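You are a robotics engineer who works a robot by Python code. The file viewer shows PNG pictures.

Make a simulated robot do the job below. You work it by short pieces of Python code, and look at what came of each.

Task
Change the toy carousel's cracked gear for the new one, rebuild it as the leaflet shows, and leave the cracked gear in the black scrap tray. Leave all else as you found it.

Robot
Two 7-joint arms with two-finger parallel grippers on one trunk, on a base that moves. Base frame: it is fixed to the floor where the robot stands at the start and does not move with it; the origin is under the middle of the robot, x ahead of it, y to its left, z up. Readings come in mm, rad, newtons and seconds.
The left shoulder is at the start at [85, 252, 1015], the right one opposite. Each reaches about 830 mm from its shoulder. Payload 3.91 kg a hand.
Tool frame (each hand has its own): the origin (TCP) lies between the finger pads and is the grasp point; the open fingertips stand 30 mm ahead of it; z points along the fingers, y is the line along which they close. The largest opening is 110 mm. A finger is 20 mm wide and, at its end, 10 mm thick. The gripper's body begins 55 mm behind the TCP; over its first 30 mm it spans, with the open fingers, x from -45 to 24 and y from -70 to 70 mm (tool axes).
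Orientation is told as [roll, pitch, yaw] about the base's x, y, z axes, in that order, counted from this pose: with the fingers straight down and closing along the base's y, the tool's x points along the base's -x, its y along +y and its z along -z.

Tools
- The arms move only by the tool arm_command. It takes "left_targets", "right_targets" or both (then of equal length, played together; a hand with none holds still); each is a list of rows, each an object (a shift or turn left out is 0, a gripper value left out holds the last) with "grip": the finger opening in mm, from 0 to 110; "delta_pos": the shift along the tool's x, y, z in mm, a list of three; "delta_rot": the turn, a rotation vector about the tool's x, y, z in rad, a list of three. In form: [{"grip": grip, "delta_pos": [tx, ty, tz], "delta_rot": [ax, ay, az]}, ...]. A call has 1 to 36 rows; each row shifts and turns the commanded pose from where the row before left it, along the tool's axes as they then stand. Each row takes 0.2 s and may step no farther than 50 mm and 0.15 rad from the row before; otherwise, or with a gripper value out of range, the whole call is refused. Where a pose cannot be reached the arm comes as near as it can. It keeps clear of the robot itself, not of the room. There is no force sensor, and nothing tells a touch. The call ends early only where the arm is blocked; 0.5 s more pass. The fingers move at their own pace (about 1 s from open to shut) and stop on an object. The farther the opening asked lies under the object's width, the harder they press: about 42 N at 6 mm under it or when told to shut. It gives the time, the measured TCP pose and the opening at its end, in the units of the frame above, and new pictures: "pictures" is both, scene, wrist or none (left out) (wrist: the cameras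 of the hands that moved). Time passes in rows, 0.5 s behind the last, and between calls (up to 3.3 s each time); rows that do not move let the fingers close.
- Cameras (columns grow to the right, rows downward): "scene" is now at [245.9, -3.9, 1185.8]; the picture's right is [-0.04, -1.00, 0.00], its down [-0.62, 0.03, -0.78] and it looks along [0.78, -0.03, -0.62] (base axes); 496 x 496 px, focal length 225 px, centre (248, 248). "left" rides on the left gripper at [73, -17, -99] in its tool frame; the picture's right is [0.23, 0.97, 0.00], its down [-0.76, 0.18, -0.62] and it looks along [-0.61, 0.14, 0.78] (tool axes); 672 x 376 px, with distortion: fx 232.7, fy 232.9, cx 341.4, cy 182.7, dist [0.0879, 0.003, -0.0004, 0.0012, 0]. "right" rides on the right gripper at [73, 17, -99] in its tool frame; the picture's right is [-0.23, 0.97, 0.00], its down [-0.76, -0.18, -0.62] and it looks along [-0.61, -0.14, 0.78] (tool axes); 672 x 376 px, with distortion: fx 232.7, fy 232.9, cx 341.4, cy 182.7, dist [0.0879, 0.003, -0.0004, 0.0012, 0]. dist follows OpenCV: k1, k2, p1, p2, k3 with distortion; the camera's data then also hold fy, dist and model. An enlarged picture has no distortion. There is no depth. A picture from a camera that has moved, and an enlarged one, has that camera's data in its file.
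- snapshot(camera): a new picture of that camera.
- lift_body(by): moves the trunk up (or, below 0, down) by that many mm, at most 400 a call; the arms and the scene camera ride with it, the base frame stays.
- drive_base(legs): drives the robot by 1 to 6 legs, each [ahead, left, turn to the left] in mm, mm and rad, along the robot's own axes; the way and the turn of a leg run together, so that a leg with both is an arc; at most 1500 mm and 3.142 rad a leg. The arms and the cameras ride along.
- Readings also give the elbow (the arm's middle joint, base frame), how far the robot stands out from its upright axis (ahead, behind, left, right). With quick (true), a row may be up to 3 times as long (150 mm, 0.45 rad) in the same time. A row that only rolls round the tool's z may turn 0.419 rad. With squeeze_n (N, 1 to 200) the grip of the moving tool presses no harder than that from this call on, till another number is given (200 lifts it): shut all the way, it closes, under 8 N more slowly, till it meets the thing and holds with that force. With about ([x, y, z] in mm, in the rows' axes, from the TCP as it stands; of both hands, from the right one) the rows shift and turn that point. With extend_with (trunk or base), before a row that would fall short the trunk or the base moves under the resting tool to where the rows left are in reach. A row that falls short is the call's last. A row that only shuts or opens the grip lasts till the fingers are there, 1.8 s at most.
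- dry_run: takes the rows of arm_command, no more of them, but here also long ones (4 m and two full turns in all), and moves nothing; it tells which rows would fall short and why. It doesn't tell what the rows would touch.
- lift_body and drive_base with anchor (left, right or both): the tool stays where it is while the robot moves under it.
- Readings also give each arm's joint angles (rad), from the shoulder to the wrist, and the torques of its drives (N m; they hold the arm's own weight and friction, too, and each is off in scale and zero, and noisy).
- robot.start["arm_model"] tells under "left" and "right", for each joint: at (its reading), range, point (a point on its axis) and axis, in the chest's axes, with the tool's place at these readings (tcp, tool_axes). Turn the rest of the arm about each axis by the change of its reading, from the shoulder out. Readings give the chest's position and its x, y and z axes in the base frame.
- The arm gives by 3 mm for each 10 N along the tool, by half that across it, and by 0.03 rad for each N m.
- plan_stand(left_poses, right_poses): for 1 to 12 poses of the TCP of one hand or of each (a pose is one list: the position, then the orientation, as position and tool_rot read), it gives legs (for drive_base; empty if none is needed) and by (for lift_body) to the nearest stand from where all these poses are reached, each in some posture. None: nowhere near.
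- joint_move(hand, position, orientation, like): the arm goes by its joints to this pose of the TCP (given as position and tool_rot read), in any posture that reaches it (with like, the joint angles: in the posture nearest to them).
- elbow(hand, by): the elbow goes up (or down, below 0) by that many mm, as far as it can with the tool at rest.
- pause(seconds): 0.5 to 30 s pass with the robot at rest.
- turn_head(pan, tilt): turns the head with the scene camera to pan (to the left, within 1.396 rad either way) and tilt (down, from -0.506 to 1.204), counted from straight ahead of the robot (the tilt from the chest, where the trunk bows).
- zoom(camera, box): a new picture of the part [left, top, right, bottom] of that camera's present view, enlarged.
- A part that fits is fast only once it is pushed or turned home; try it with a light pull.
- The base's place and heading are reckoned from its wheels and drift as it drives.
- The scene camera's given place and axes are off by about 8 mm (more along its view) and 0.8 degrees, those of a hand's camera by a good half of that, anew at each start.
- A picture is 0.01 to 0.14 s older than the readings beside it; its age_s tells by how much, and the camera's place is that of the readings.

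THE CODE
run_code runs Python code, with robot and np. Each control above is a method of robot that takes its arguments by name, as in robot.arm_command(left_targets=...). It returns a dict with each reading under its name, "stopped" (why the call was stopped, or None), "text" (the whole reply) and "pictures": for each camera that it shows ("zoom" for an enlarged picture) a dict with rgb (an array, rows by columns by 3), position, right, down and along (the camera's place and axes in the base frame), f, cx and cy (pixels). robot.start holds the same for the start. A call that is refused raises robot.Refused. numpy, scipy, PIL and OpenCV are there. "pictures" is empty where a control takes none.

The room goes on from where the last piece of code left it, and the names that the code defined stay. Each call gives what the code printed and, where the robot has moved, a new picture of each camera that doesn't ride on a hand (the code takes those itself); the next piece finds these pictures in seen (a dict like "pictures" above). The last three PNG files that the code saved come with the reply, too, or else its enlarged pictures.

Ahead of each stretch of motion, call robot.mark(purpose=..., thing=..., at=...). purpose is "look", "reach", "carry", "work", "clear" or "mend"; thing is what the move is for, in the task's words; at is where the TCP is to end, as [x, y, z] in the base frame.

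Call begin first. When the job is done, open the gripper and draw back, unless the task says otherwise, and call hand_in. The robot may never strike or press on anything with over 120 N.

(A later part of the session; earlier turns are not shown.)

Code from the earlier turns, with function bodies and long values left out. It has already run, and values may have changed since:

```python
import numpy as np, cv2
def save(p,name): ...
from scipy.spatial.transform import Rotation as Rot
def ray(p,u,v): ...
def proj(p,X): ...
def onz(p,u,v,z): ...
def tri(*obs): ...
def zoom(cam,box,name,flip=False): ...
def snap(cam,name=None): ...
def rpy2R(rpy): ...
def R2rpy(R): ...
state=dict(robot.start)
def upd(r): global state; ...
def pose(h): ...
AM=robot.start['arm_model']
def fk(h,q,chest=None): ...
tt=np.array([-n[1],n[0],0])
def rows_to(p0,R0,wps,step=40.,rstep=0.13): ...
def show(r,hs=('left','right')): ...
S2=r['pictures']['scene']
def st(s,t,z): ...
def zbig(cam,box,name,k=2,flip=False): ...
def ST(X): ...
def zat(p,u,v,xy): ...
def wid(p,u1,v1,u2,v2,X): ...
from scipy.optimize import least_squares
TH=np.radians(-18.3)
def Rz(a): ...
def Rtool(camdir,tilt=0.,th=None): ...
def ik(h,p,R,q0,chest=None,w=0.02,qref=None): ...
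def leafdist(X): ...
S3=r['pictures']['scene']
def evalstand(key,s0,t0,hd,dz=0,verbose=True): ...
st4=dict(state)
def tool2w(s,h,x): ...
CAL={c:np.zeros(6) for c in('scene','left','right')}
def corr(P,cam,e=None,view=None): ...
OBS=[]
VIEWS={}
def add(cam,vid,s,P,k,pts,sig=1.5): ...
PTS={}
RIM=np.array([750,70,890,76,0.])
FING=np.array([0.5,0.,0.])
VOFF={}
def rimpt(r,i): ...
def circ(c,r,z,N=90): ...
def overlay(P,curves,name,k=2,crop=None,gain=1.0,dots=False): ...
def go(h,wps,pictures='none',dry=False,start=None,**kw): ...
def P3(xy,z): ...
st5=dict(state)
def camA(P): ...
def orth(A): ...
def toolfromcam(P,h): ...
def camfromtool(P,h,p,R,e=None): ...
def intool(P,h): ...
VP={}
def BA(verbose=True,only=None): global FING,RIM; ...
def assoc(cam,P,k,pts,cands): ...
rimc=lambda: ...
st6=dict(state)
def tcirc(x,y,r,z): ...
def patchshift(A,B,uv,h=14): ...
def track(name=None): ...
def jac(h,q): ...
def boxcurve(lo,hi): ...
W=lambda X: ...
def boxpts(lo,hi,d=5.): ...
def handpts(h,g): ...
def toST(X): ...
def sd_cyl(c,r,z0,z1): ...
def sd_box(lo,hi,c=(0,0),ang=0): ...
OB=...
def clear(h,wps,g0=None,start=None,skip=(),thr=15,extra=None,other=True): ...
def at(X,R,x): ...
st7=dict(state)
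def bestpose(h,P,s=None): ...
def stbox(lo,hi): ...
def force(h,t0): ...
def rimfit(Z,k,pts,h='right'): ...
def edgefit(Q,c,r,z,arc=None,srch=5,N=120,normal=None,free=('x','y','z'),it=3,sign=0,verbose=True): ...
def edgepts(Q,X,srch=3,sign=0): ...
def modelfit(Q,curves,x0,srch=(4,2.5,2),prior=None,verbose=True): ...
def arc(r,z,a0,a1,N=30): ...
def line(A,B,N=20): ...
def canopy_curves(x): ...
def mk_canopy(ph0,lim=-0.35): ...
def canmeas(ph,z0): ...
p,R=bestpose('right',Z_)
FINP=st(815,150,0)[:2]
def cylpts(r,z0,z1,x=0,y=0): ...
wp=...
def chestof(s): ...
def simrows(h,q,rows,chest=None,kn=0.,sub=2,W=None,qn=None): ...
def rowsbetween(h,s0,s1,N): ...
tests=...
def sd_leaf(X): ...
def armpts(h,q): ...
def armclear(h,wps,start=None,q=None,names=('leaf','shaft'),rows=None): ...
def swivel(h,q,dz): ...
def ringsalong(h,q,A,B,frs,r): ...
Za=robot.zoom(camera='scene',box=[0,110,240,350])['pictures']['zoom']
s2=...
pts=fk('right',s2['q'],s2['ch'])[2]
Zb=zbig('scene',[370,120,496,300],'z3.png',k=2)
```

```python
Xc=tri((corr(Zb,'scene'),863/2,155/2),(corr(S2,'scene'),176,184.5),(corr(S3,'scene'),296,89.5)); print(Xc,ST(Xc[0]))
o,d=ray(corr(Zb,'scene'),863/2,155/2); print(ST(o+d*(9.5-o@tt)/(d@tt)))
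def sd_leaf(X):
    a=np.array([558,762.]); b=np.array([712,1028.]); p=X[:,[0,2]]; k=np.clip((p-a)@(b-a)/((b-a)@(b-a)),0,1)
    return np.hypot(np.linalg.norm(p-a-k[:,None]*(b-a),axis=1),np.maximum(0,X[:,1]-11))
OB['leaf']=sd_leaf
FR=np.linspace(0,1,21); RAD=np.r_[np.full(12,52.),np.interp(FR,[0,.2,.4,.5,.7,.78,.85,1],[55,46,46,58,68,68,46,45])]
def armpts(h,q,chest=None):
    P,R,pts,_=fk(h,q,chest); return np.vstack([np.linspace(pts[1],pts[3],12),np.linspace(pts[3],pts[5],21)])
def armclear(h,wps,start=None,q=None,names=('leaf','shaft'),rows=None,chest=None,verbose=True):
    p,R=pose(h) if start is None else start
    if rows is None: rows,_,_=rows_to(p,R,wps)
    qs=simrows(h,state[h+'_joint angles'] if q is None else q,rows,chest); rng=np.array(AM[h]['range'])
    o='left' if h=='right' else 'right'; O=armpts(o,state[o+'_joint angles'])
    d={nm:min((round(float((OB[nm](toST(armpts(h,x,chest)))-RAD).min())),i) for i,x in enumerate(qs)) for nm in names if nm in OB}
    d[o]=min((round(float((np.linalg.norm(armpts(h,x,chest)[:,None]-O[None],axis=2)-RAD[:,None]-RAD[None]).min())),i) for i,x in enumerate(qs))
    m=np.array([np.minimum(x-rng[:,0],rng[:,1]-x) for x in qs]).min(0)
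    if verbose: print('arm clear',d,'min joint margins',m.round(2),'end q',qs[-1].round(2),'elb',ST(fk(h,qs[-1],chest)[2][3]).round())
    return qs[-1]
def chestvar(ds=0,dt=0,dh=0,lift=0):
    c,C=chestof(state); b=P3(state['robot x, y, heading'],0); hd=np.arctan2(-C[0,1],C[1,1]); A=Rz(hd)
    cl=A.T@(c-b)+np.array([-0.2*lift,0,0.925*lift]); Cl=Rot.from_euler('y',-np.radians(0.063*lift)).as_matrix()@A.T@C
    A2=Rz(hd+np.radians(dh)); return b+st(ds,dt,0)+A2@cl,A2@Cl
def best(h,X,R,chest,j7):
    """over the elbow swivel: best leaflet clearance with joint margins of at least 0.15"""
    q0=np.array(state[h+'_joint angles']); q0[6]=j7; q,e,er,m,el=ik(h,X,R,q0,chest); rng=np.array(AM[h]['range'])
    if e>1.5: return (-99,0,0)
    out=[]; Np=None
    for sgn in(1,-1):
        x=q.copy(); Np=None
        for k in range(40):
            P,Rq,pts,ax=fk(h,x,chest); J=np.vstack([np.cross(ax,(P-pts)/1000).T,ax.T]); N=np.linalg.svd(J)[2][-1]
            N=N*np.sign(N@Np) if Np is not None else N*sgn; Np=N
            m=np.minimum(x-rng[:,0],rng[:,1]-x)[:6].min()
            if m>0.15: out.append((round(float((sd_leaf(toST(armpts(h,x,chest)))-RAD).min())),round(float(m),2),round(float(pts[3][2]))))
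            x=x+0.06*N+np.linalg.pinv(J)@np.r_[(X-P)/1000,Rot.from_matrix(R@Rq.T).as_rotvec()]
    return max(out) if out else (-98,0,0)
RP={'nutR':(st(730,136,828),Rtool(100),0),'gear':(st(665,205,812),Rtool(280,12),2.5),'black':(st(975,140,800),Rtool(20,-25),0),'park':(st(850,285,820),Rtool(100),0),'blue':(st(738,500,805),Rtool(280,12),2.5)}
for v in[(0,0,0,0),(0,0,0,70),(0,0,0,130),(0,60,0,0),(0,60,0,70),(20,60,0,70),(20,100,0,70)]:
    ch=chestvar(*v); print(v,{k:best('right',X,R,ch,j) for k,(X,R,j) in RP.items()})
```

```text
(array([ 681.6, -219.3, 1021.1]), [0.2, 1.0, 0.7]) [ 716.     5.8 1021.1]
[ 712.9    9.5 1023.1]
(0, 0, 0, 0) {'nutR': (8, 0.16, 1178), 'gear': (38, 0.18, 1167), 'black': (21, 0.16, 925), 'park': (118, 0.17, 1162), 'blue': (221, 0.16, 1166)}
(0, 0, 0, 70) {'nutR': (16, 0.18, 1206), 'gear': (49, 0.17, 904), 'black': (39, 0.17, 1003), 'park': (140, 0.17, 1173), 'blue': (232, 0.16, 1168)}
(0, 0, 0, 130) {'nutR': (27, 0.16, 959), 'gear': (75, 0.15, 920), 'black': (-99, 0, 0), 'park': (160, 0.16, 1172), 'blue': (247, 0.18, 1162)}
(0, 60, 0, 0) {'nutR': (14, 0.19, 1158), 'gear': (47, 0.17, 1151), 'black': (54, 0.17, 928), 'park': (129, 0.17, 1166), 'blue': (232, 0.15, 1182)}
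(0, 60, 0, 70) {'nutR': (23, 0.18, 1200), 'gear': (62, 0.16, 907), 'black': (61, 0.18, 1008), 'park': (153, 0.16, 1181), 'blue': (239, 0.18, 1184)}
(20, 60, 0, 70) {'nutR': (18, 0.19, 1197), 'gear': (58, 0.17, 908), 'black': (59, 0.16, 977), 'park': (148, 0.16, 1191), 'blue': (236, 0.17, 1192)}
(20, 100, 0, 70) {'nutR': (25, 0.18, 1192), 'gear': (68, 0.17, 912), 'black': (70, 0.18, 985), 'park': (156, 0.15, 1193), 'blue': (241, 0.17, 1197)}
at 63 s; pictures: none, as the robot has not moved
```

```python
def scan(h,X,R,chest,j7,show_=True):
    q0=np.array(state[h+'_joint angles']); q0[6]=j7; q,e,er,m,el=ik(h,X,R,q0,chest); rng=np.array(AM[h]['range'])
    if e>1.5: print('  unreachable',round(e)); return
    out=[]
    for sgn in(1,-1):
        x=q.copy(); Np=None
        for k in range(70):
            P,Rq,pts,ax=fk(h,x,chest); J=np.vstack([np.cross(ax,(P-pts)/1000).T,ax.T]); N=np.linalg.svd(J)[2][-1]
            N=N*np.sign(N@Np) if Np is not None else N*sgn; Np=N
            mm=np.minimum(x-rng[:,0],rng[:,1]-x)[:6]
            if mm.min()<0: break
            if k%8==0 and not(k==0 and sgn<0): out.append((round(float(pts[3][2])),round(float(pts[3]@tt)),round(float((sd_leaf(toST(armpts(h,x,chest)))-RAD).min())),round(float(mm.min()),2),int(mm.argmin())+1))
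            x=x+0.05*N+np.linalg.pinv(J)@np.r_[(X-P)/1000,Rot.from_matrix(R@Rq.T).as_rotvec()]
    print('  ',sorted(out))
RP['black']=(st(972-14,128,790+15),Rtool(180,40),2.8)
for v in[(0,0,0,100),(0,0,0,138)]:
    ch=chestvar(*v); print(v,'(elbow z, t, leaf clearance, margin, joint)')
    for k in('nutR','gear','black','blue'): print(' ',k); scan('right',*RP[k][:2],ch,RP[k][2])
```

```text
(0, 0, 0, 100) (elbow z, t, leaf clearance, margin, joint)
  nutR
   [(933, 2, 24, 0.08, 6), (966, -39, 13, 0.2, 6), (1005, -68, 6, 0.34, 6), (1044, -85, 2, 0.48, 6), (1082, -93, 1, 0.61, 6), (1117, -93, 2, 0.74, 6), (1153, -86, 5, 0.67, 3), (1190, -71, 12, 0.39, 3), (1228, -45, 23, 0.12, 3)]
  gear
   [(897, 33, 68, 0.09, 6), (926, -17, 54, 0.23, 6), (963, -56, 44, 0.39, 6), (1004, -80, 38, 0.55, 6), (1044, -92, 35, 0.63, 4), (1081, -95, 35, 0.63, 4), (1117, -91, 36, 0.63, 4), (1154, -79, 39, 0.54, 3), (1193, -57, 45, 0.26, 3), (1233, -22, 55, 0.01, 3)]
  black
  unreachable 48
  blue
   [(984, 257, 234, 0.05, 5), (994, 234, 206, 0.24, 2), (1011, 216, 185, 0.32, 2), (1036, 205, 173, 0.38, 2), (1065, 202, 171, 0.4, 2), (1096, 206, 177, 0.39, 2), (1126, 218, 195, 0.35, 2), (1152, 234, 220, 0.29, 2), (1172, 254, 247, 0.1, 3)]
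(0, 0, 0, 138) (elbow z, t, leaf clearance, margin, joint)
  nutR
   [(959, 16, 31, 0.16, 6), (989, -25, 20, 0.27, 6), (1024, -55, 12, 0.39, 6), (1062, -73, 8, 0.53, 6), (1099, -81, 6, 0.66, 6), (1134, -81, 7, 0.79, 6), (1169, -74, 10, 0.68, 3), (1204, -58, 18, 0.4, 3), (1239, -31, 28, 0.13, 3)]
  gear
   [(915, 101, 88, 0.05, 5), (927, 45, 75, 0.18, 6), (952, -5, 62, 0.3, 6), (986, -44, 52, 0.45, 6), (1024, -69, 45, 0.6, 6), (1062, -82, 42, 0.73, 4), (1098, -85, 40, 0.73, 4), (1134, -80, 41, 0.73, 4), (1170, -67, 44, 0.54, 3), (1208, -44, 50, 0.26, 3), (1244, -8, 59, 0.01, 3)]
  black
  unreachable 27
  blue
   [(1030, 264, 253, 0.04, 5), (1037, 247, 232, 0.2, 2), (1050, 233, 217, 0.26, 2), (1069, 226, 207, 0.31, 2), (1090, 224, 206, 0.32, 2), (1113, 228, 211, 0.31, 2), (1135, 238, 224, 0.28, 2), (1154, 251, 243, 0.23, 2), (1169, 266, 263, 0.04, 3)]
at 63 s; pictures: none, as the robot has not moved
```

```python
import time
def swscan(h,X,R,chest,j7):
    q0=np.array([2.0,0.5,-1.6,1.6,-1.6,1.3,j7]) if h=='right' else np.array([1.8,0.2,-1.4,1.5,1.5,-1.2,j7]); rng=np.array(AM[h]['range']); x=q0.copy()
    for it in range(25):
        P,Rq,pts,ax=fk(h,x,chest); J=np.vstack([np.cross(ax,(P-pts)/1000).T,ax.T]); e=np.r_[(X-P)/1000,Rot.from_matrix(R@Rq.T).as_rotvec()]
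        if np.linalg.norm(e)<5e-4: break
        dq=J.T@np.linalg.solve(J@J.T+1e-5*np.eye(6),e); x+=dq*min(1,0.4/np.abs(dq).max()); x[3]=max(x[3],0.15)
    else: return []
    out=[]; q=x.copy()
    for sgn in(1,-1):
        x=q.copy(); Np=None
        for k in range(9):
            P,Rq,pts,ax=fk(h,x,chest); J=np.vstack([np.cross(ax,(P-pts)/1000).T,ax.T]); N=np.linalg.svd(J)[2][-1]
            N=N*np.sign(N@Np) if Np is not None else N*sgn; Np=N
            mm=np.minimum(x-rng[:,0],rng[:,1]-x)[:6]; mm[3]=min(mm[3],x[3]-0.3)
            A=np.vstack([np.linspace(pts[1],pts[3],12),np.linspace(pts[3],pts[5],21)])
            out.append((float((sd_leaf(toST(A))-RAD).min()),float(mm.min()),pts[3][2]))
            x=x+0.15*N+np.linalg.pinv(J)@np.r_[(X-P)/1000,Rot.from_matrix(R@Rq.T).as_rotvec()]
    return out
Rb=Rtool(190,35); Rt=Rtool(90,25); Rh=Rtool(90,45)
KP={'nutR':('right',st(730,136,829),Rtool(100),0),'gear':('right',st(665,205,812),Rtool(280,12),2.5),'black':('right',at(st(972,128,790),Rb,[0,0,25]),Rb,-2.6),'blue':('right',st(738,500,805),Rtool(280,12),2.5),'canpark':('right',st(850,285,815),Rtool(100),0),
 'tab':('left',at(st(603,192,803),Rt,[0,0,22]),Rt,0),'tabup':('left',at(st(603,192,965),Rt,[0,0,22]),Rt,0),'platpark':('left',at(st(575,490,778),Rh,[0,0,18]),Rh,-.5),'nutL':('left',st(591,366,829),Rtool(100),0)}
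def score(v):
    ch=chestvar(*v); res={}
    for k,(h,X,R,j) in KP.items():
        o=swscan(h,X,R,ch,j); need=0.4 if k=='nutR' else 0.15
        if not o: res[k]=(-1,0,0); continue
        b=max(o,key=lambda a:min(a[0]/40,a[1]/need)); res[k]=(round(min(b[0]/40,b[1]/need),2),round(b[0]),round(b[1],2))
    return min(x[0] for x in res.values()),res
t_=time.time(); RES=[]
for ds in(-30,0,30):
  for dt in(0,50,100):
    for dh in(-8,-16,-24):
        s_,res=score((ds,dt,dh,0)); RES.append((s_,(ds,dt,dh,0),res))
print(time.time()-t_); RES.sort(key=lambda x:-x[0])
for s_,v,res in RES[:7]: print(s_,v,{k:x for k,x in res.items() if x[0]<1.6})
```

```text
4.9029929637908936
0.74 (0, 100, -16, 0) {'nutR': (0.74, 29, 0.35), 'gear': (1.59, 64, 0.3), 'black': (0.92, 37, 0.39)}
0.63 (30, 100, -24, 0) {'nutR': (0.76, 31, 0.37), 'black': (1.03, 41, 0.31), 'blue': (1.43, 179, 0.21), 'platpark': (0.63, 586, 0.09)}
0.54 (0, 50, -16, 0) {'nutR': (0.64, 26, 0.26), 'gear': (1.47, 59, 0.23), 'black': (0.54, 22, 0.38), 'blue': (1.41, 178, 0.21)}
0.54 (30, 100, -16, 0) {'nutR': (0.62, 25, 0.34), 'gear': (1.45, 58, 0.28), 'black': (0.54, 21, 0.46), 'platpark': (1.29, 586, 0.19)}
0.46 (-30, 50, -8, 0) {'nutR': (0.6, 25, 0.24), 'gear': (1.37, 55, 0.29), 'black': (0.46, 18, 0.44), 'tab': (1.49, 237, 0.22), 'tabup': (1.54, 274, 0.23)}
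0.44 (0, 100, -8, 0) {'nutR': (0.6, 24, 0.32), 'gear': (1.44, 58, 0.26), 'black': (0.44, 18, 0.53), 'tab': (0.5, 237, 0.08), 'tabup': (0.53, 274, 0.08)}
0.35 (-30, 100, -8, 0) {'nutR': (0.73, 29, 0.33), 'gear': (1.58, 63, 0.28), 'black': (0.84, 34, 0.43), 'tab': (0.35, 237, 0.05), 'tabup': (0.43, 274, 0.06)}
at 63 s; pictures: none, as the robot has not moved
```

```python
KP['hold']=('left',at(st(600,700,965),Rt,[0,0,22]),Rt,-.7); KP['sleeve']=('left',st(667,280,1020),Rtool(120),0); KP['canup']=('right',st(667,280,1000),Rtool(120),0); KP['blueup']=('right',st(738,500,870),Rtool(280,12),2.5)
RES=[]
for ds in(-15,0,15):
  for dt in(100,130,160):
    for dh in(-16,-22,-28):
      for lf in(0,40):
        s_,res=score((ds,dt,dh,lf)); RES.append((s_,(ds,dt,dh,lf),res))
RES.sort(key=lambda x:-x[0])
for s_,v,res in RES[:10]: print(s_,v,{k:x for k,x in res.items() if x[0]<1.7})
```

```text
0.83 (15, 130, -16, 40) {'nutR': (0.83, 33, 0.4), 'gear': (1.68, 67, 0.34), 'black': (1.18, 47, 0.28), 'tab': (0.97, 237, 0.15), 'tabup': (1.06, 274, 0.16), 'hold': (0.99, 753, 0.15), 'sleeve': (0.86, 283, 0.13)}
0.8 (-15, 100, -16, 0) {'nutR': (0.8, 32, 0.35), 'gear': (1.65, 66, 0.31), 'black': (0.98, 47, 0.15), 'tab': (1.66, 237, 0.25), 'sleeve': (1.41, 284, 0.21)}
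0.79 (15, 130, -16, 0) {'nutR': (0.79, 32, 0.34), 'gear': (1.65, 66, 0.28), 'black': (0.95, 38, 0.49), 'tab': (1.04, 237, 0.16), 'tabup': (1.06, 274, 0.16), 'hold': (0.92, 753, 0.14), 'sleeve': (0.85, 283, 0.13)}
0.76 (0, 130, -16, 0) {'nutR': (0.85, 34, 0.34), 'black': (1.17, 47, 0.32), 'tab': (1.02, 237, 0.15), 'tabup': (1.07, 274, 0.16), 'hold': (1.26, 753, 0.19), 'sleeve': (0.76, 283, 0.11)}
0.76 (15, 100, -16, 40) {'nutR': (0.76, 31, 0.3), 'gear': (1.61, 64, 0.26), 'black': (0.93, 37, 0.35), 'tab': (1.64, 237, 0.25), 'tabup': (1.69, 274, 0.25), 'hold': (1.17, 749, 0.18), 'sleeve': (1.57, 284, 0.24)}
0.74 (0, 100, -16, 0) {'nutR': (0.74, 29, 0.35), 'gear': (1.59, 64, 0.3), 'black': (0.92, 37, 0.39), 'tab': (1.68, 237, 0.25), 'hold': (1.43, 742, 0.21), 'sleeve': (1.5, 284, 0.23)}
0.67 (15, 100, -16, 0) {'nutR': (0.67, 27, 0.34), 'gear': (1.52, 61, 0.29), 'black': (0.71, 28, 0.45), 'tab': (1.68, 237, 0.25), 'platpark': (1.58, 586, 0.24), 'hold': (1.1, 736, 0.16), 'sleeve': (1.57, 284, 0.24)}
0.64 (15, 100, -22, 0) {'nutR': (0.79, 31, 0.36), 'gear': (1.64, 65, 0.33), 'black': (1.11, 44, 0.21), 'blue': (1.57, 185, 0.24), 'platpark': (1.06, 586, 0.16), 'hold': (0.64, 716, 0.1), 'blueup': (1.69, 185, 0.25)}
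0.56 (0, 100, -16, 40) {'nutR': (0.78, 33, 0.31), 'gear': (1.67, 67, 0.27), 'black': (0.56, 42, 0.08), 'tab': (1.62, 237, 0.24), 'hold': (1.51, 753, 0.23), 'sleeve': (1.5, 284, 0.23)}
0.43 (15, 130, -22, 0) {'nutR': (0.9, 36, 0.36), 'black': (0.68, 47, 0.1), 'platpark': (1.21, 586, 0.18), 'hold': (0.43, 742, 0.06)}
at 63 s; pictures: none, as the robot has not moved
```

```python
pl,Rl=pose('left'); up=Rl.T@np.array([0,0,1.]); fl=lambda v:[float(x) for x in v]
Lr=[dict(delta_pos=fl(up*12)),dict(delta_pos=fl(up*12+np.array([0,0,-12])))]+[dict(delta_pos=[0,0,-38],grip=44)]*3
Rr=[dict(delta_pos=[0,0,-4]),dict(delta_pos=[0,0,-6]),dict(delta_pos=[0,0,-10]),dict(delta_pos=[0,0,-10]),dict(delta_pos=[0,0,-5])]
print(robot.dry_run(left_targets=Lr,right_targets=Rr)['text'])
robot.mark(purpose='carry',thing='finial',at=fl(st(797,400,798)))
r=upd(robot.arm_command(left_targets=Lr,right_targets=Rr)); show(r)
Zf=zbig('right',[170,30,530,240],'z2.png',k=2); Zx=zbig('scene',[265,160,335,230],'z1.png'); st8=dict(state)
print(ST(pose('left')[0]),ST(pose('right')[0]),state['robot x, y, heading'])
```

```text
every row is in reach
left [778.3 214.7 944.7] [-0.004 -0.613 -1.887] grip 44.0 q [ 1.76  0.49 -1.19  1.8   1.65 -1.31 -0.52] elb [ 723.  606. 1024.]
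right [ 721.6   53.9 1006.8] [0.    0.007 0.903] grip 27.6 q [ 2.23  0.71 -1.48  2.02 -1.38  1.7  -2.86] elb [ 580. -216. 1156.]
[671.5 448.2 944.7] [ 668.2  277.8 1006.8] [306.7, 274.4, -0.134]
at 65 s; pictures: scene, z2.png, z1.png
```

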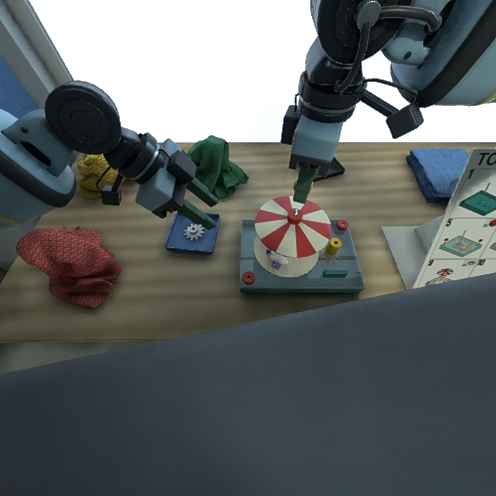

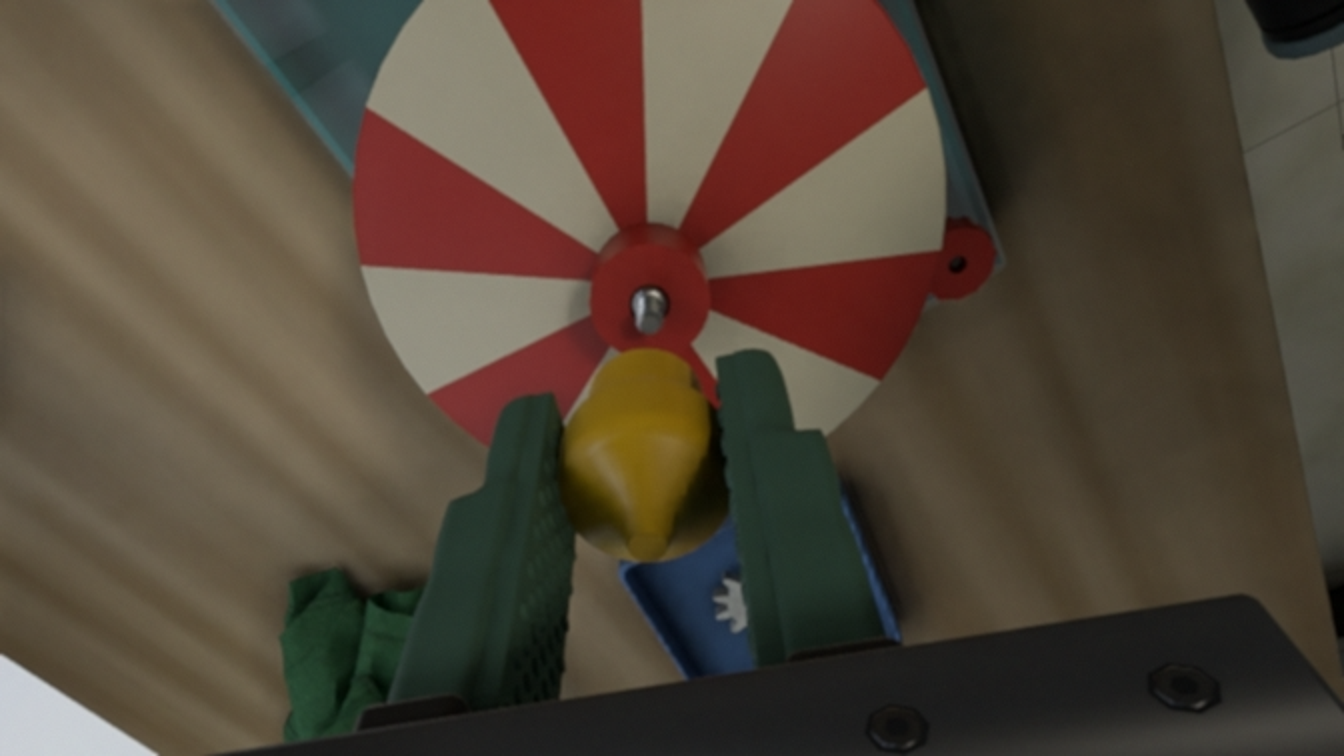

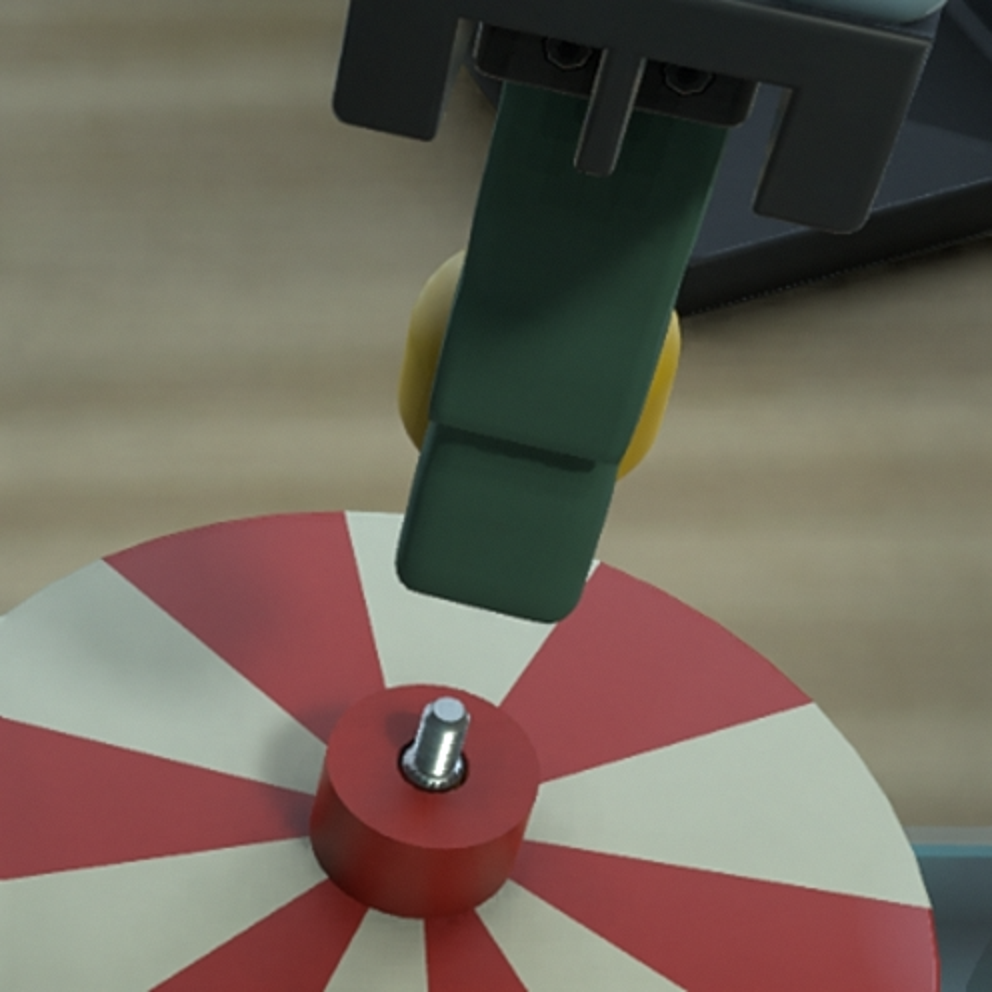

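```python
p,R=bestpose('right',Zf); Q=intool(Zf,'right')
x=edgefit(Q,(0,0),74.4,113,arc=[(40,110),(250,320),(0,20),(340,359)],srch=9); x=modelfit(Q,mk_canopy(1.246),[x[0],x[1],x[2],0,0,1.246,0.25],srch=(6,3,2)); print('rim z',p[2]-x[2])
hb=edgefit(Q,x[:2],13.5,x[2]-31.5,arc=[(60,130),(230,300)],srch=4,free=('z','r')); print('hub top',p[2]-hb[2])
print('stud tip',zat(Q,650/2,325/2,x[:2]),'rim',x[2], zat(corr(Zx,'scene'),448/2,711/2,(p+R@x[:3])[:2]),zat(corr(Zx,'scene'),433/2,764/2,(p+R@x[:3])[:2]))
print('finial bottom',edgefit(Q,(0,0),10.7,36,arc=[(-60,60)],srch=5,free=('z',)))
robot.mark(purpose='carry',thing='finial',at=fl(st(797,400,798)))
r=upd(robot.drive_base(legs=[[4.4,104.9,-0.279]])); print(r['text'])
print(ST(P3(state['robot x, y, heading'],0)),np.degrees(state['robot x, y, heading'][2]-TH))
```

```text
circle [ -0.03   1.01 111.66  74.4 ] n 37 med 0.13
fit [  0.176   1.021 111.671   0.001  -0.019   1.243   0.272] +- [0.039 0.024 0.06  0.001 0.002 0.    0.005] n 197 med 0.2
rim z 894.3310765580012
circle [ 0.18  1.02 82.07 13.81] n 46 med 0.21
hub top 923.9320343436343
stud tip (np.float64(70.9), 0.0) rim 111.6712366314969 (np.float64(933.9), 1.5) (np.float64(923.4), 1.5)
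circle [ 0.    0.   38.27 10.7 ] n 35 med 0.19
finial bottom [ 0.     0.    38.265 10.7  ]
time: 66.7
left_position: [777.3, 187.5, 943.0]
left_tool_rot: [-0.004, -0.613, -2.159]
left_grip_width: 44.0
left_joint angles: [1.759, 0.49, -1.194, 1.801, 1.644, -1.311, -0.525]
left_joint torques: [12.88, -0.29, 7.59, 0.96, 0.22, 0.53, 0.04]
left_elbow: [829.2, 576.8, 1022.4]
right_position: [679.5, 47.5, 1004.9]
right_tool_rot: [0.001, 0.005, 0.631]
right_grip_width: 27.6
right_joint angles: [2.232, 0.714, -1.478, 2.019, -1.379, 1.696, -2.859]
right_joint torques: [14.03, -0.24, 5.81, -0.62, -0.11, 0.08, 0.3]
right_elbow: [470.3, -174.6, 1150.6]
trunk travel left (down, up): [-373.0, 141.0]
robot x, y, heading: [343.6, 370.6, -0.415]
stands out: [544.0, 300.0, 456.0, 512.0]
chest position: [388.3, 349.8, 1117.3]
chest axes: [[0.8008, -0.3489, -0.4867], [0.3993, 0.9168, -0.0003], [0.4464, -0.1941, 0.8735]]
head pan, tilt: [-0.199, 1.019]
[209.9 459.7   0. ] -5.477748497929163
at 67 s; pictures: scene
```

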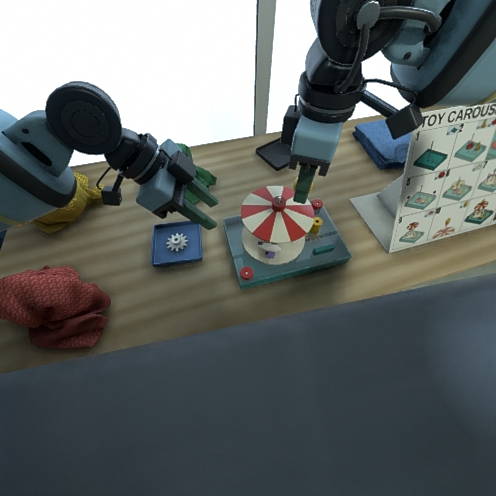

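```python
st9=dict(state); S9=snap('scene'); Zs9=zbig('scene',[215,165,360,310],'z1.png',k=2.5); Zr9=zbig('right',[170,0,620,250],'z2.png',k=2); L9=snap('left','l.png')
```

```text
at 67 s; pictures: z1.png, z2.png, l.png
```

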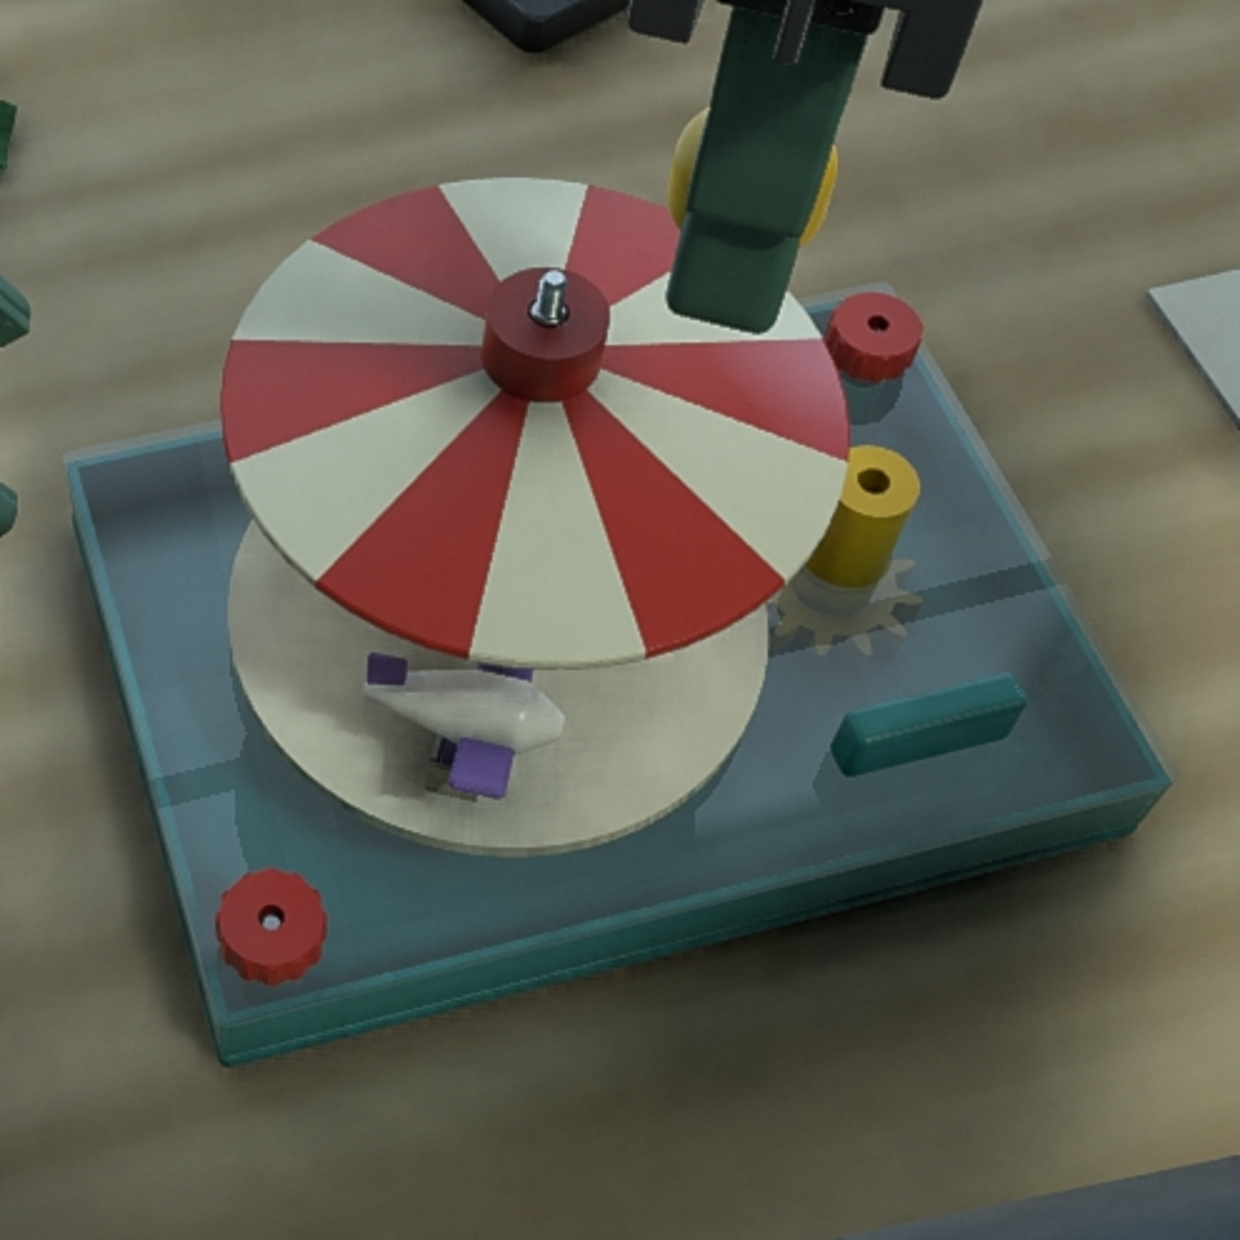

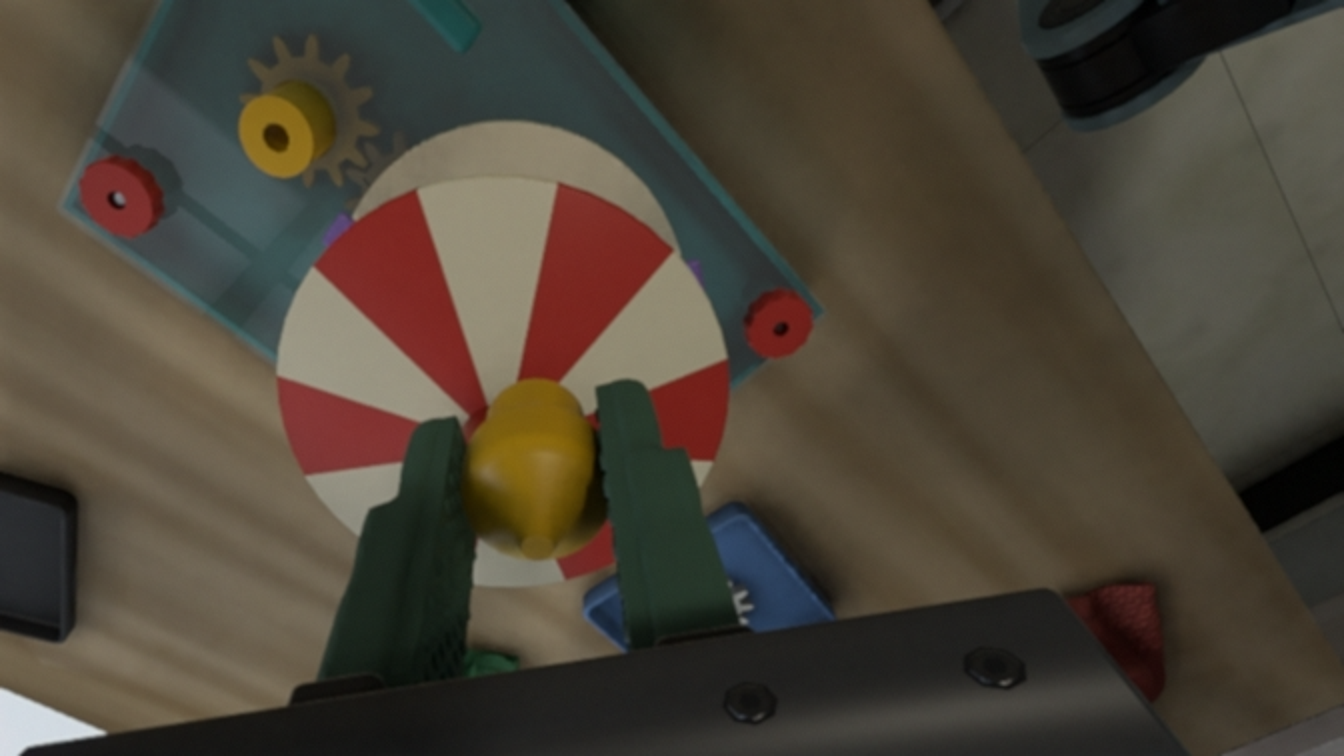

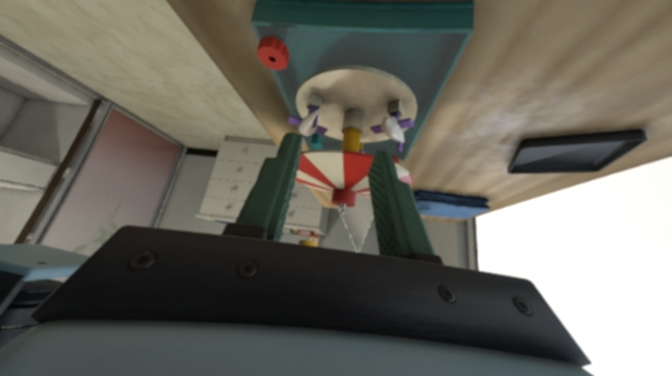

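```python
Zl9=zbig('left',[235,0,490,140],'z1.png',k=2); Zl9b=zbig('left',[270,95,440,215],'z2.png',k=2); Zs9b=zbig('scene',[140,205,220,285],'z3.png',k=2)
```

```text
at 67 s; pictures: z1.png, z2.png, z3.png
```

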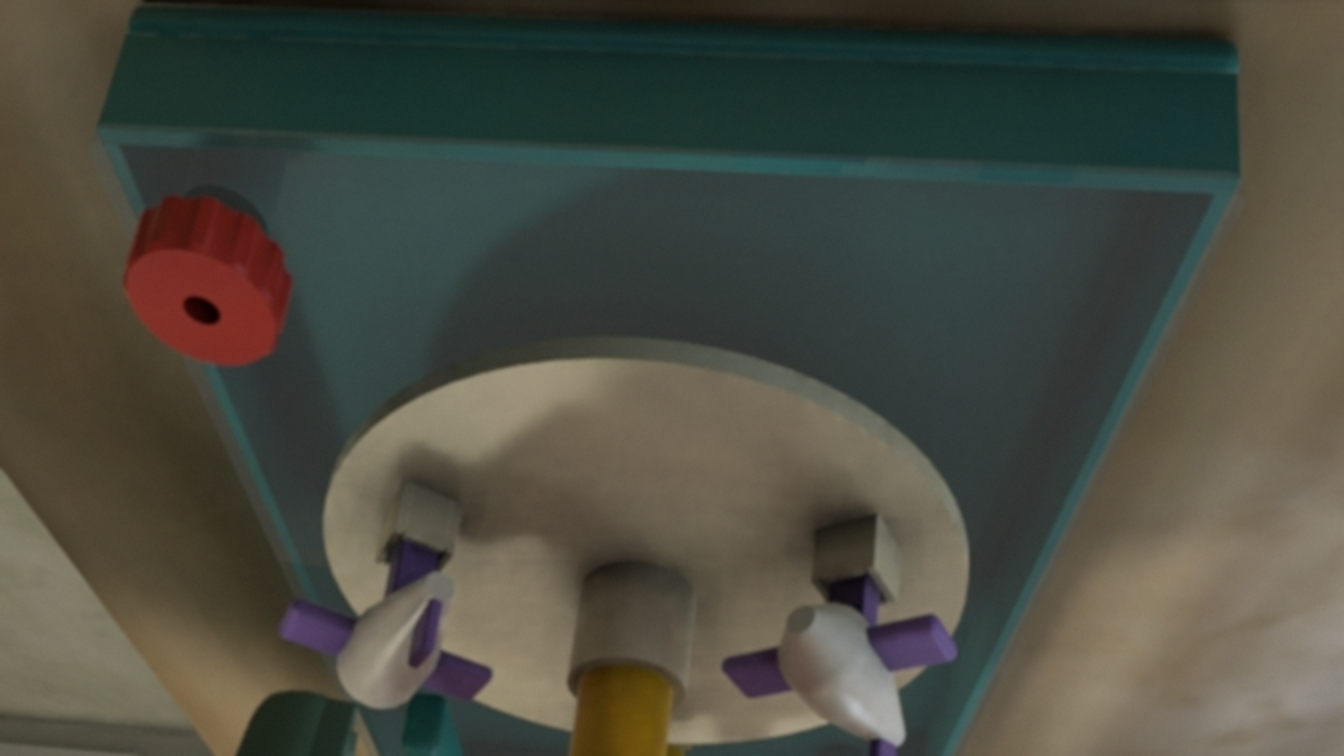

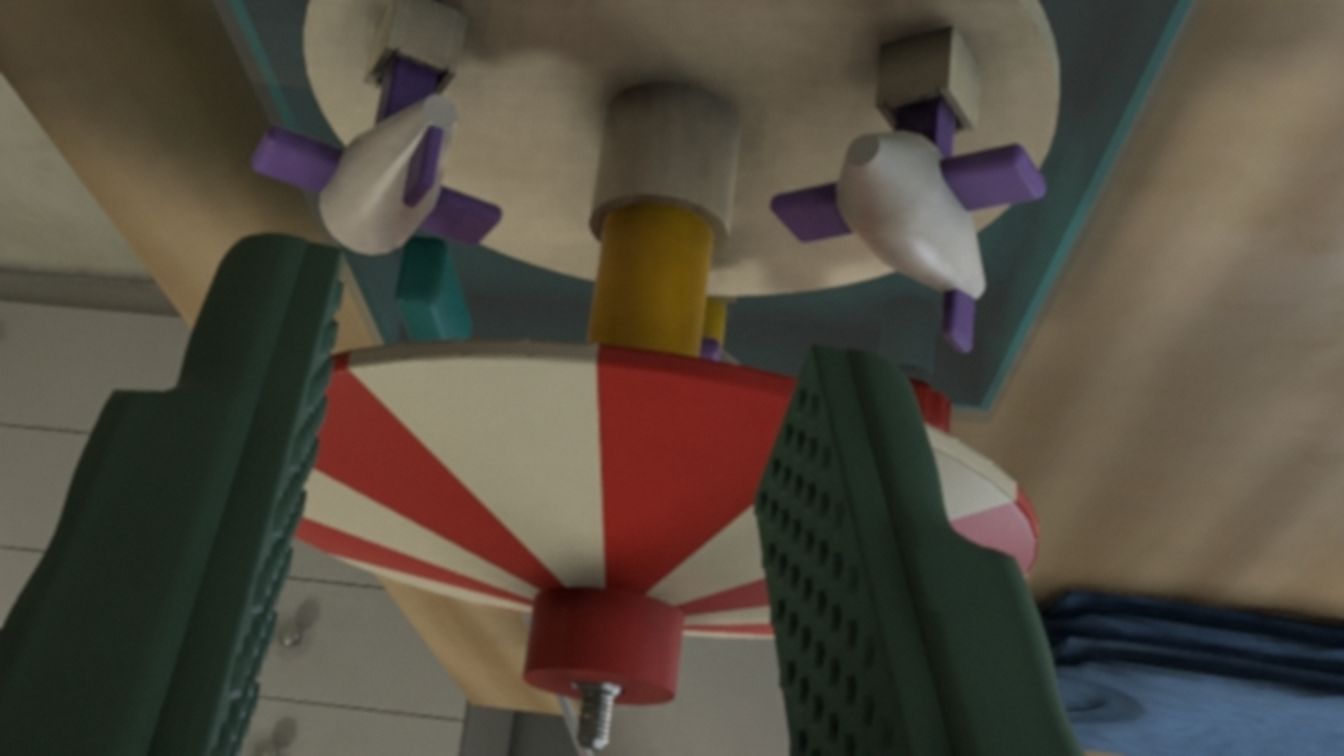

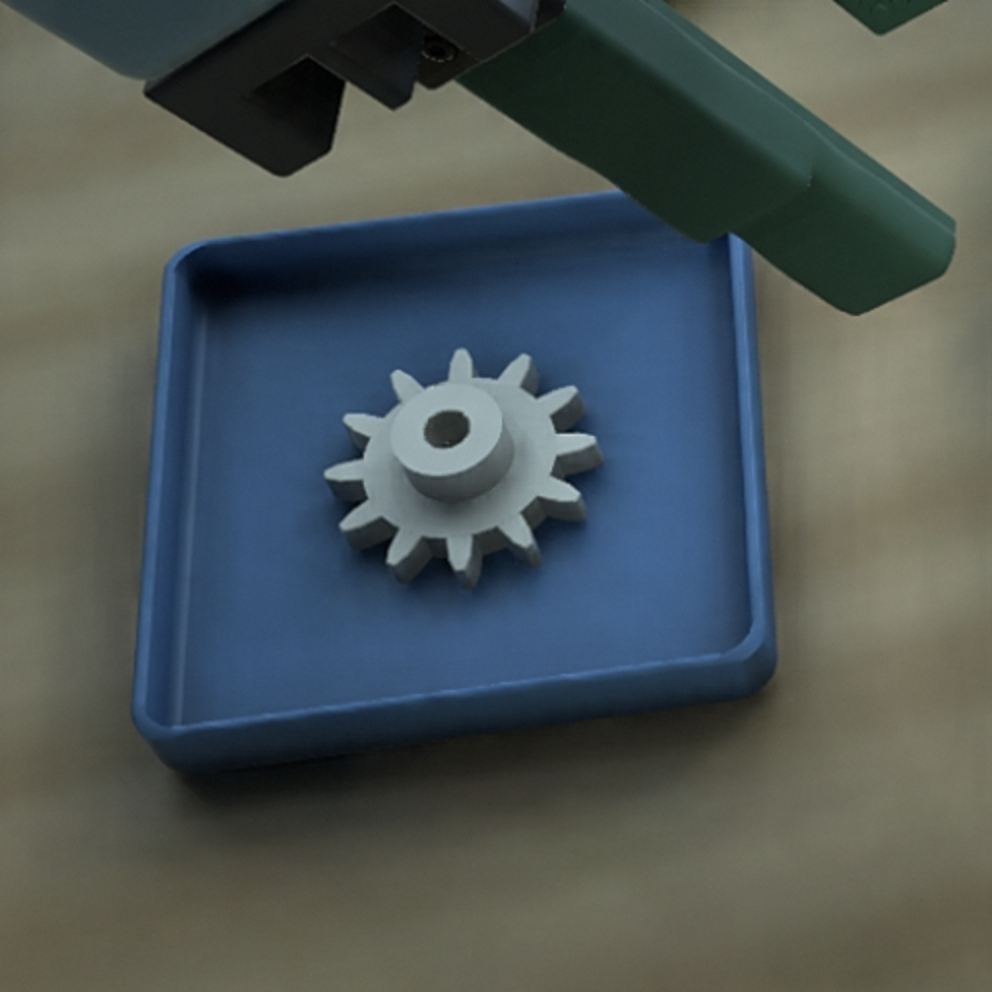

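```python
GRP={}; GT={0:np.zeros(3)}; AX0=np.array([721.2,55.7,0])
def gmap(X,g): return (np.array(X)-AX0)@Rz(g[2]).T+AX0+[g[0],g[1],0]
def BA(verbose=True):
    global RIM,FING
    OB_=OBS; names=sorted({o[5] for o in OB_ if isinstance(o[5],str)}); gs=sorted(set(GRP.values()))
    for nm in names:
        if nm not in PTS:
            ob=[(corr(o[2],o[0]),o[3],o[4]) for o in OB_ if o[5]==nm]
            PTS[nm]=tri(*ob)[0] if len({(o[0],o[1]) for o in OB_ if o[5]==nm})>1 else onz(*ob[0],800)
    vs=sorted({(o[0],o[1]) for o in OB_}); cams=['scene','left','right']; base={}
    for o in OB_:
        if o[0]!='scene': base[(o[0],o[1])]=toolfromcam(o[2],o[0])
    x0=np.r_[np.concatenate([CAL[c] for c in cams]),RIM,FING,np.concatenate([PTS[m] for m in names]),np.concatenate([VOFF.get(v,np.zeros(6)) for v in vs]),np.concatenate([GT.get(g,np.zeros(3)) for g in gs])]
    sg={'scene':[6,6,8,.009,.009,.009],'left':[3,3,5,.005,.005,.005],'right':[3,3,5,.005,.005,.005]}
    def un(x):
        C={c:x[6*i:6*i+6] for i,c in enumerate(cams)}; k=26
        Pn={m:x[k+3*i:k+3*i+3] for i,m in enumerate(names)}; k+=3*len(names)
        V={v:x[k+6*i:k+6*i+6] for i,v in enumerate(vs)}; k+=6*len(vs)
        return C,x[18:23],x[23:26],Pn,V,{0:np.zeros(3),**{g:x[k+3*i:k+3*i+3] for i,g in enumerate(gs)}}
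    groups={}
    for o in OB_: groups.setdefault((o[0],o[1],id(o[2])),[]).append(o)
    rd={v:(np.array(VIEWS[v][v[0]+'_position']),rpy2R(VIEWS[v][v[0]+'_tool_rot'])) for v in base}
    def tp(v,V): return base[v][0]+V[v][:3],Rot.from_rotvec(V[v][3:]).as_matrix()@base[v][1]
    def f(x,detail=False):
        C,rim,fg,Pn,V,G=un(x); out=[]; det=[]; T={v:tp(v,V) for v in base}
        for (cam,vid,_),os_ in groups.items():
            s=VIEWS[(cam,vid)]; P=os_[0][2]; g=G[GRP.get(vid,0)]; A=Rz(g[2]); gm=lambda X:A@(X-AX0)+AX0+[g[0],g[1],0]
            Q=corr(P,cam,C[cam],(np.array(P['position']),V[(cam,vid)])) if cam=='scene' else camfromtool(P,cam,*T[(cam,vid)],C[cam]); X=[]
            for o in os_:
                nm=o[5]
                if isinstance(nm,str): X.append(Pn[nm] if nm[0]=='_' else gm(Pn[nm]))
                elif nm[0]=='rim': X.append(gm(rimpt(rim,nm[1])))
                else:
                    h=nm[1]; p_,R_=T[(h,vid)] if (h,vid) in T else (np.array(s[h+'_position']),rpy2R(s[h+'_tool_rot']))
                    X.append(p_+R_@np.array([np.sign(nm[2])*(10+fg[2]),nm[3]*(s[h+'_grip_width']/2+fg[0]),30+fg[1]]))
            uv=np.atleast_2d(proj(Q,X)); e=(uv-np.array([[o[3],o[4]] for o in os_]))/np.array([[o[6]] for o in os_])
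            out.append(e.ravel()); det+=[(cam,vid,o[5],ee.round(1)) for o,ee in zip(os_,e)]
        if detail: return det
        out+=[C[c]/sg[c] for c in cams]+[(fg-[0.5,0,0])/[0.7,0.3,0.5]]+[V[v]/[.6,.6,.6,.0012,.0012,.0012] for v in vs]
        for v in base: out+=[(T[v][0]-rd[v][0])/0.6,Rot.from_matrix(T[v][1]@rd[v][1].T).as_rotvec()/0.0012]
        out+=[(Pn[m]-PTS[m])/300 for m in names]
        return np.concatenate(out)
    s=least_squares(f,x0,x_scale='jac',loss='soft_l1',f_scale=2.5,max_nfev=25)
    C,RIM,FING,Pn,V,G=un(s.x); CAL.update(C); PTS.update(Pn); VOFF.update(V); GT.update(G); VP.update({v:tp(v,V) for v in base})
    cov=np.linalg.pinv(s.jac.T@s.jac); sd=np.sqrt(np.diag(cov)); SC,Sr,Sf,SP,_,SG=un(sd)
    if verbose:
        print('cost',round(s.cost,1),'n',len(s.fun)-len(s.x))
        for c in cams: print(c,C[c][:3].round(1),np.degrees(C[c][3:]).round(2),'+-',SC[c][:3].round(1),np.degrees(SC[c][3:]).round(2))
        print('rim',RIM.round(2),'fing',FING.round(2),'groups',{g:(G[g][:2].round(1),np.degrees(G[g][2]).round(2)) for g in gs})
        for m in names: print(m,Pn[m].round(1),'+-',SP[m].round(1),'st now',ST(Pn[m] if m[0]=='_' else gmap(Pn[m],G[gs[-1]])))
        for v in base: print(v,VP[v][0].round(1),'vs cam',(VP[v][0]-base[v][0]).round(1),'vs read',(VP[v][0]-rd[v][0]).round(1))
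        print('bad',[d for d in f(s.x,True) if np.abs(d[3]).max()>2.5])
GRP[9]=1
pts=assoc('scene',Zs9,2.5,[(440,185),(588,185),(821,339),(849,460),(784,578),(646,651),(470,653),(318,579),(231,462),(232,340),(311,240)],rimc())
add('scene',9,st9,Zs9,2.5,{**pts,'stud':(554,277),'nutL':(271,915),'nutR':(877,323),'knob':(873,481),'wBL':(67,464),'wFL':(219,1026),'wFR':(1167,784)},2)
pts=assoc('right',Zr9,2,[(416,190),(557,183),(674,248),(727,360),(714,461),(566,579),(304,474),(278,377),(314,266)],rimc())
add('right',9,st9,Zr9,2,{**pts,'nutR':(116,199),'nutL':(780,328),'knob':(275,137),'wFL':(822,313)},2)
add('left',9,st9,Zl9,2,{'wFL':(99,126),'wBL':(1240,174),'nutL':(202,310)},2.5)
pts=assoc('left',Zl9b,2,[(349,366),(597,359)],rimc())
add('left',9,st9,Zl9b,2,{**pts,'stud':(594,748),('f','left',10,-1):(341,250),('f','left',10,1):(814,346),('f','left',-10,1):(754,508)},3)
add('scene',9,st9,Zs9b,2,{('f','left',10,-1):(856,315)},6)
OBS.pop()
BA()
```

```text
('rim', 0) 8.4; ('rim', 1) 7.1; ('rim', 3) 4.4; ('rim', 4) 6.0; ('rim', 5) 1.9; ('rim', 6) 2.6; ('rim', 7) 2.3; ('rim', 8) 6.5; ('rim', 9) 6.4; ('rim', 10) 5.1; ('rim', 11) 7.4; 
('rim', 4) 11.4; ('rim', 5) 10.0; ('rim', 6) 10.4; ('rim', 7) 4.8; ('rim', 8) 6.4; ('rim', 10) 7.3; ('rim', 1) 12.1; ('rim', 2) 8.7; ('rim', 3) 11.2; 
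('rim', 8) 11.3; ('rim', 9) 14.2; 
cost 67.8 n 272
scene [ 5.2 11.   4.3] [-0.26  0.16 -0.18] +- [1.  0.9 0.8] [0.11 0.12 0.1 ]
left [ 2.2 -5.5  2.1] [-0.02  0.01  0.21] +- [0.4 0.4 0.5] [0.15 0.14 0.07]
right [ 0.1  0.  -8.7] [-0.09  0.14 -0.15] +- [0.3 0.3 0.5] [0.09 0.11 0.08]
rim [721.44  54.99 892.1   74.73  -0.33] fing [ 0.8   0.02 -0.38] groups {1: (array([-0.4, -1.7]), np.float64(-0.53))}
knob [686.6 -47.5 824.3] +- [0.9 1.1 1.8] st now [666.  168.8 824.3]
ngear [860.9 247.  781. ] +- [1.  0.6 1.6] st now [742.1 502.3 781. ]
nutL [676.5 161.4 809.1] +- [0.4 0.4 0.7] st now [592.6 364.7 809.1]
nutR [ 736.7 -102.4  809.2] +- [0.7 1.2 1.5] st now [730.4 131.8 809.2]
stud [721.9  55.  933.1] +- [0.6 0.7 0.7] st now [668.3 277.1 933.1]
tip [721.1  55.4 966.7] +- [0.5 0.7 1. ] st now [667.4 277.3 966.7]
wBL [844.1 122.8 788.9] +- [0.6 0.5 0.9] st now [764.  379.1 788.9]
wFL [666.6 184.3 788.6] +- [0.5 0.4 0.8] st now [576.2 383.4 788.6]
wFR [579.4 -69.4 788.4] +- [0.7 1.  1.4] st now [570.5 115.2 788.4]
('right', 4) [ 734.9  206.6 1109.1] vs cam [-0.6  0.7 -0.4] vs read [ 0.1 -0.4  0.1]
('left', 4) [ 784.7  392.7 1031.2] vs cam [-0.   0.5 -0.4] vs read [-0.  -0.   0.1]
('right', 5) [ 720.5   54.5 1021.3] vs cam [-0.1 -0.4  0.1] vs read [ 0.1  0.5 -0.1]
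('right', 6) [721.   56.  961.4] vs cam [-0.3  0.1 -0.2] vs read [ 1.  -1.1 -0.2]
('right', 9) [ 680.    47.2 1005.4] vs cam [ 0.3 -0.  -0. ] vs read [ 0.5 -0.3  0.5]
('left', 9) [776.8 187.5 943.5] vs cam [-0.1  0.2  0.1] vs read [-0.5  0.   0.5]
bad [('right', 4, ('f', 'right', -10, 1), array([ 0.5, -2.6])), ('left', 9, ('f', 'left', -10, 1), array([ 0.1, -2.6]))]
at 67 s; pictures: none, as the robot has not moved
```

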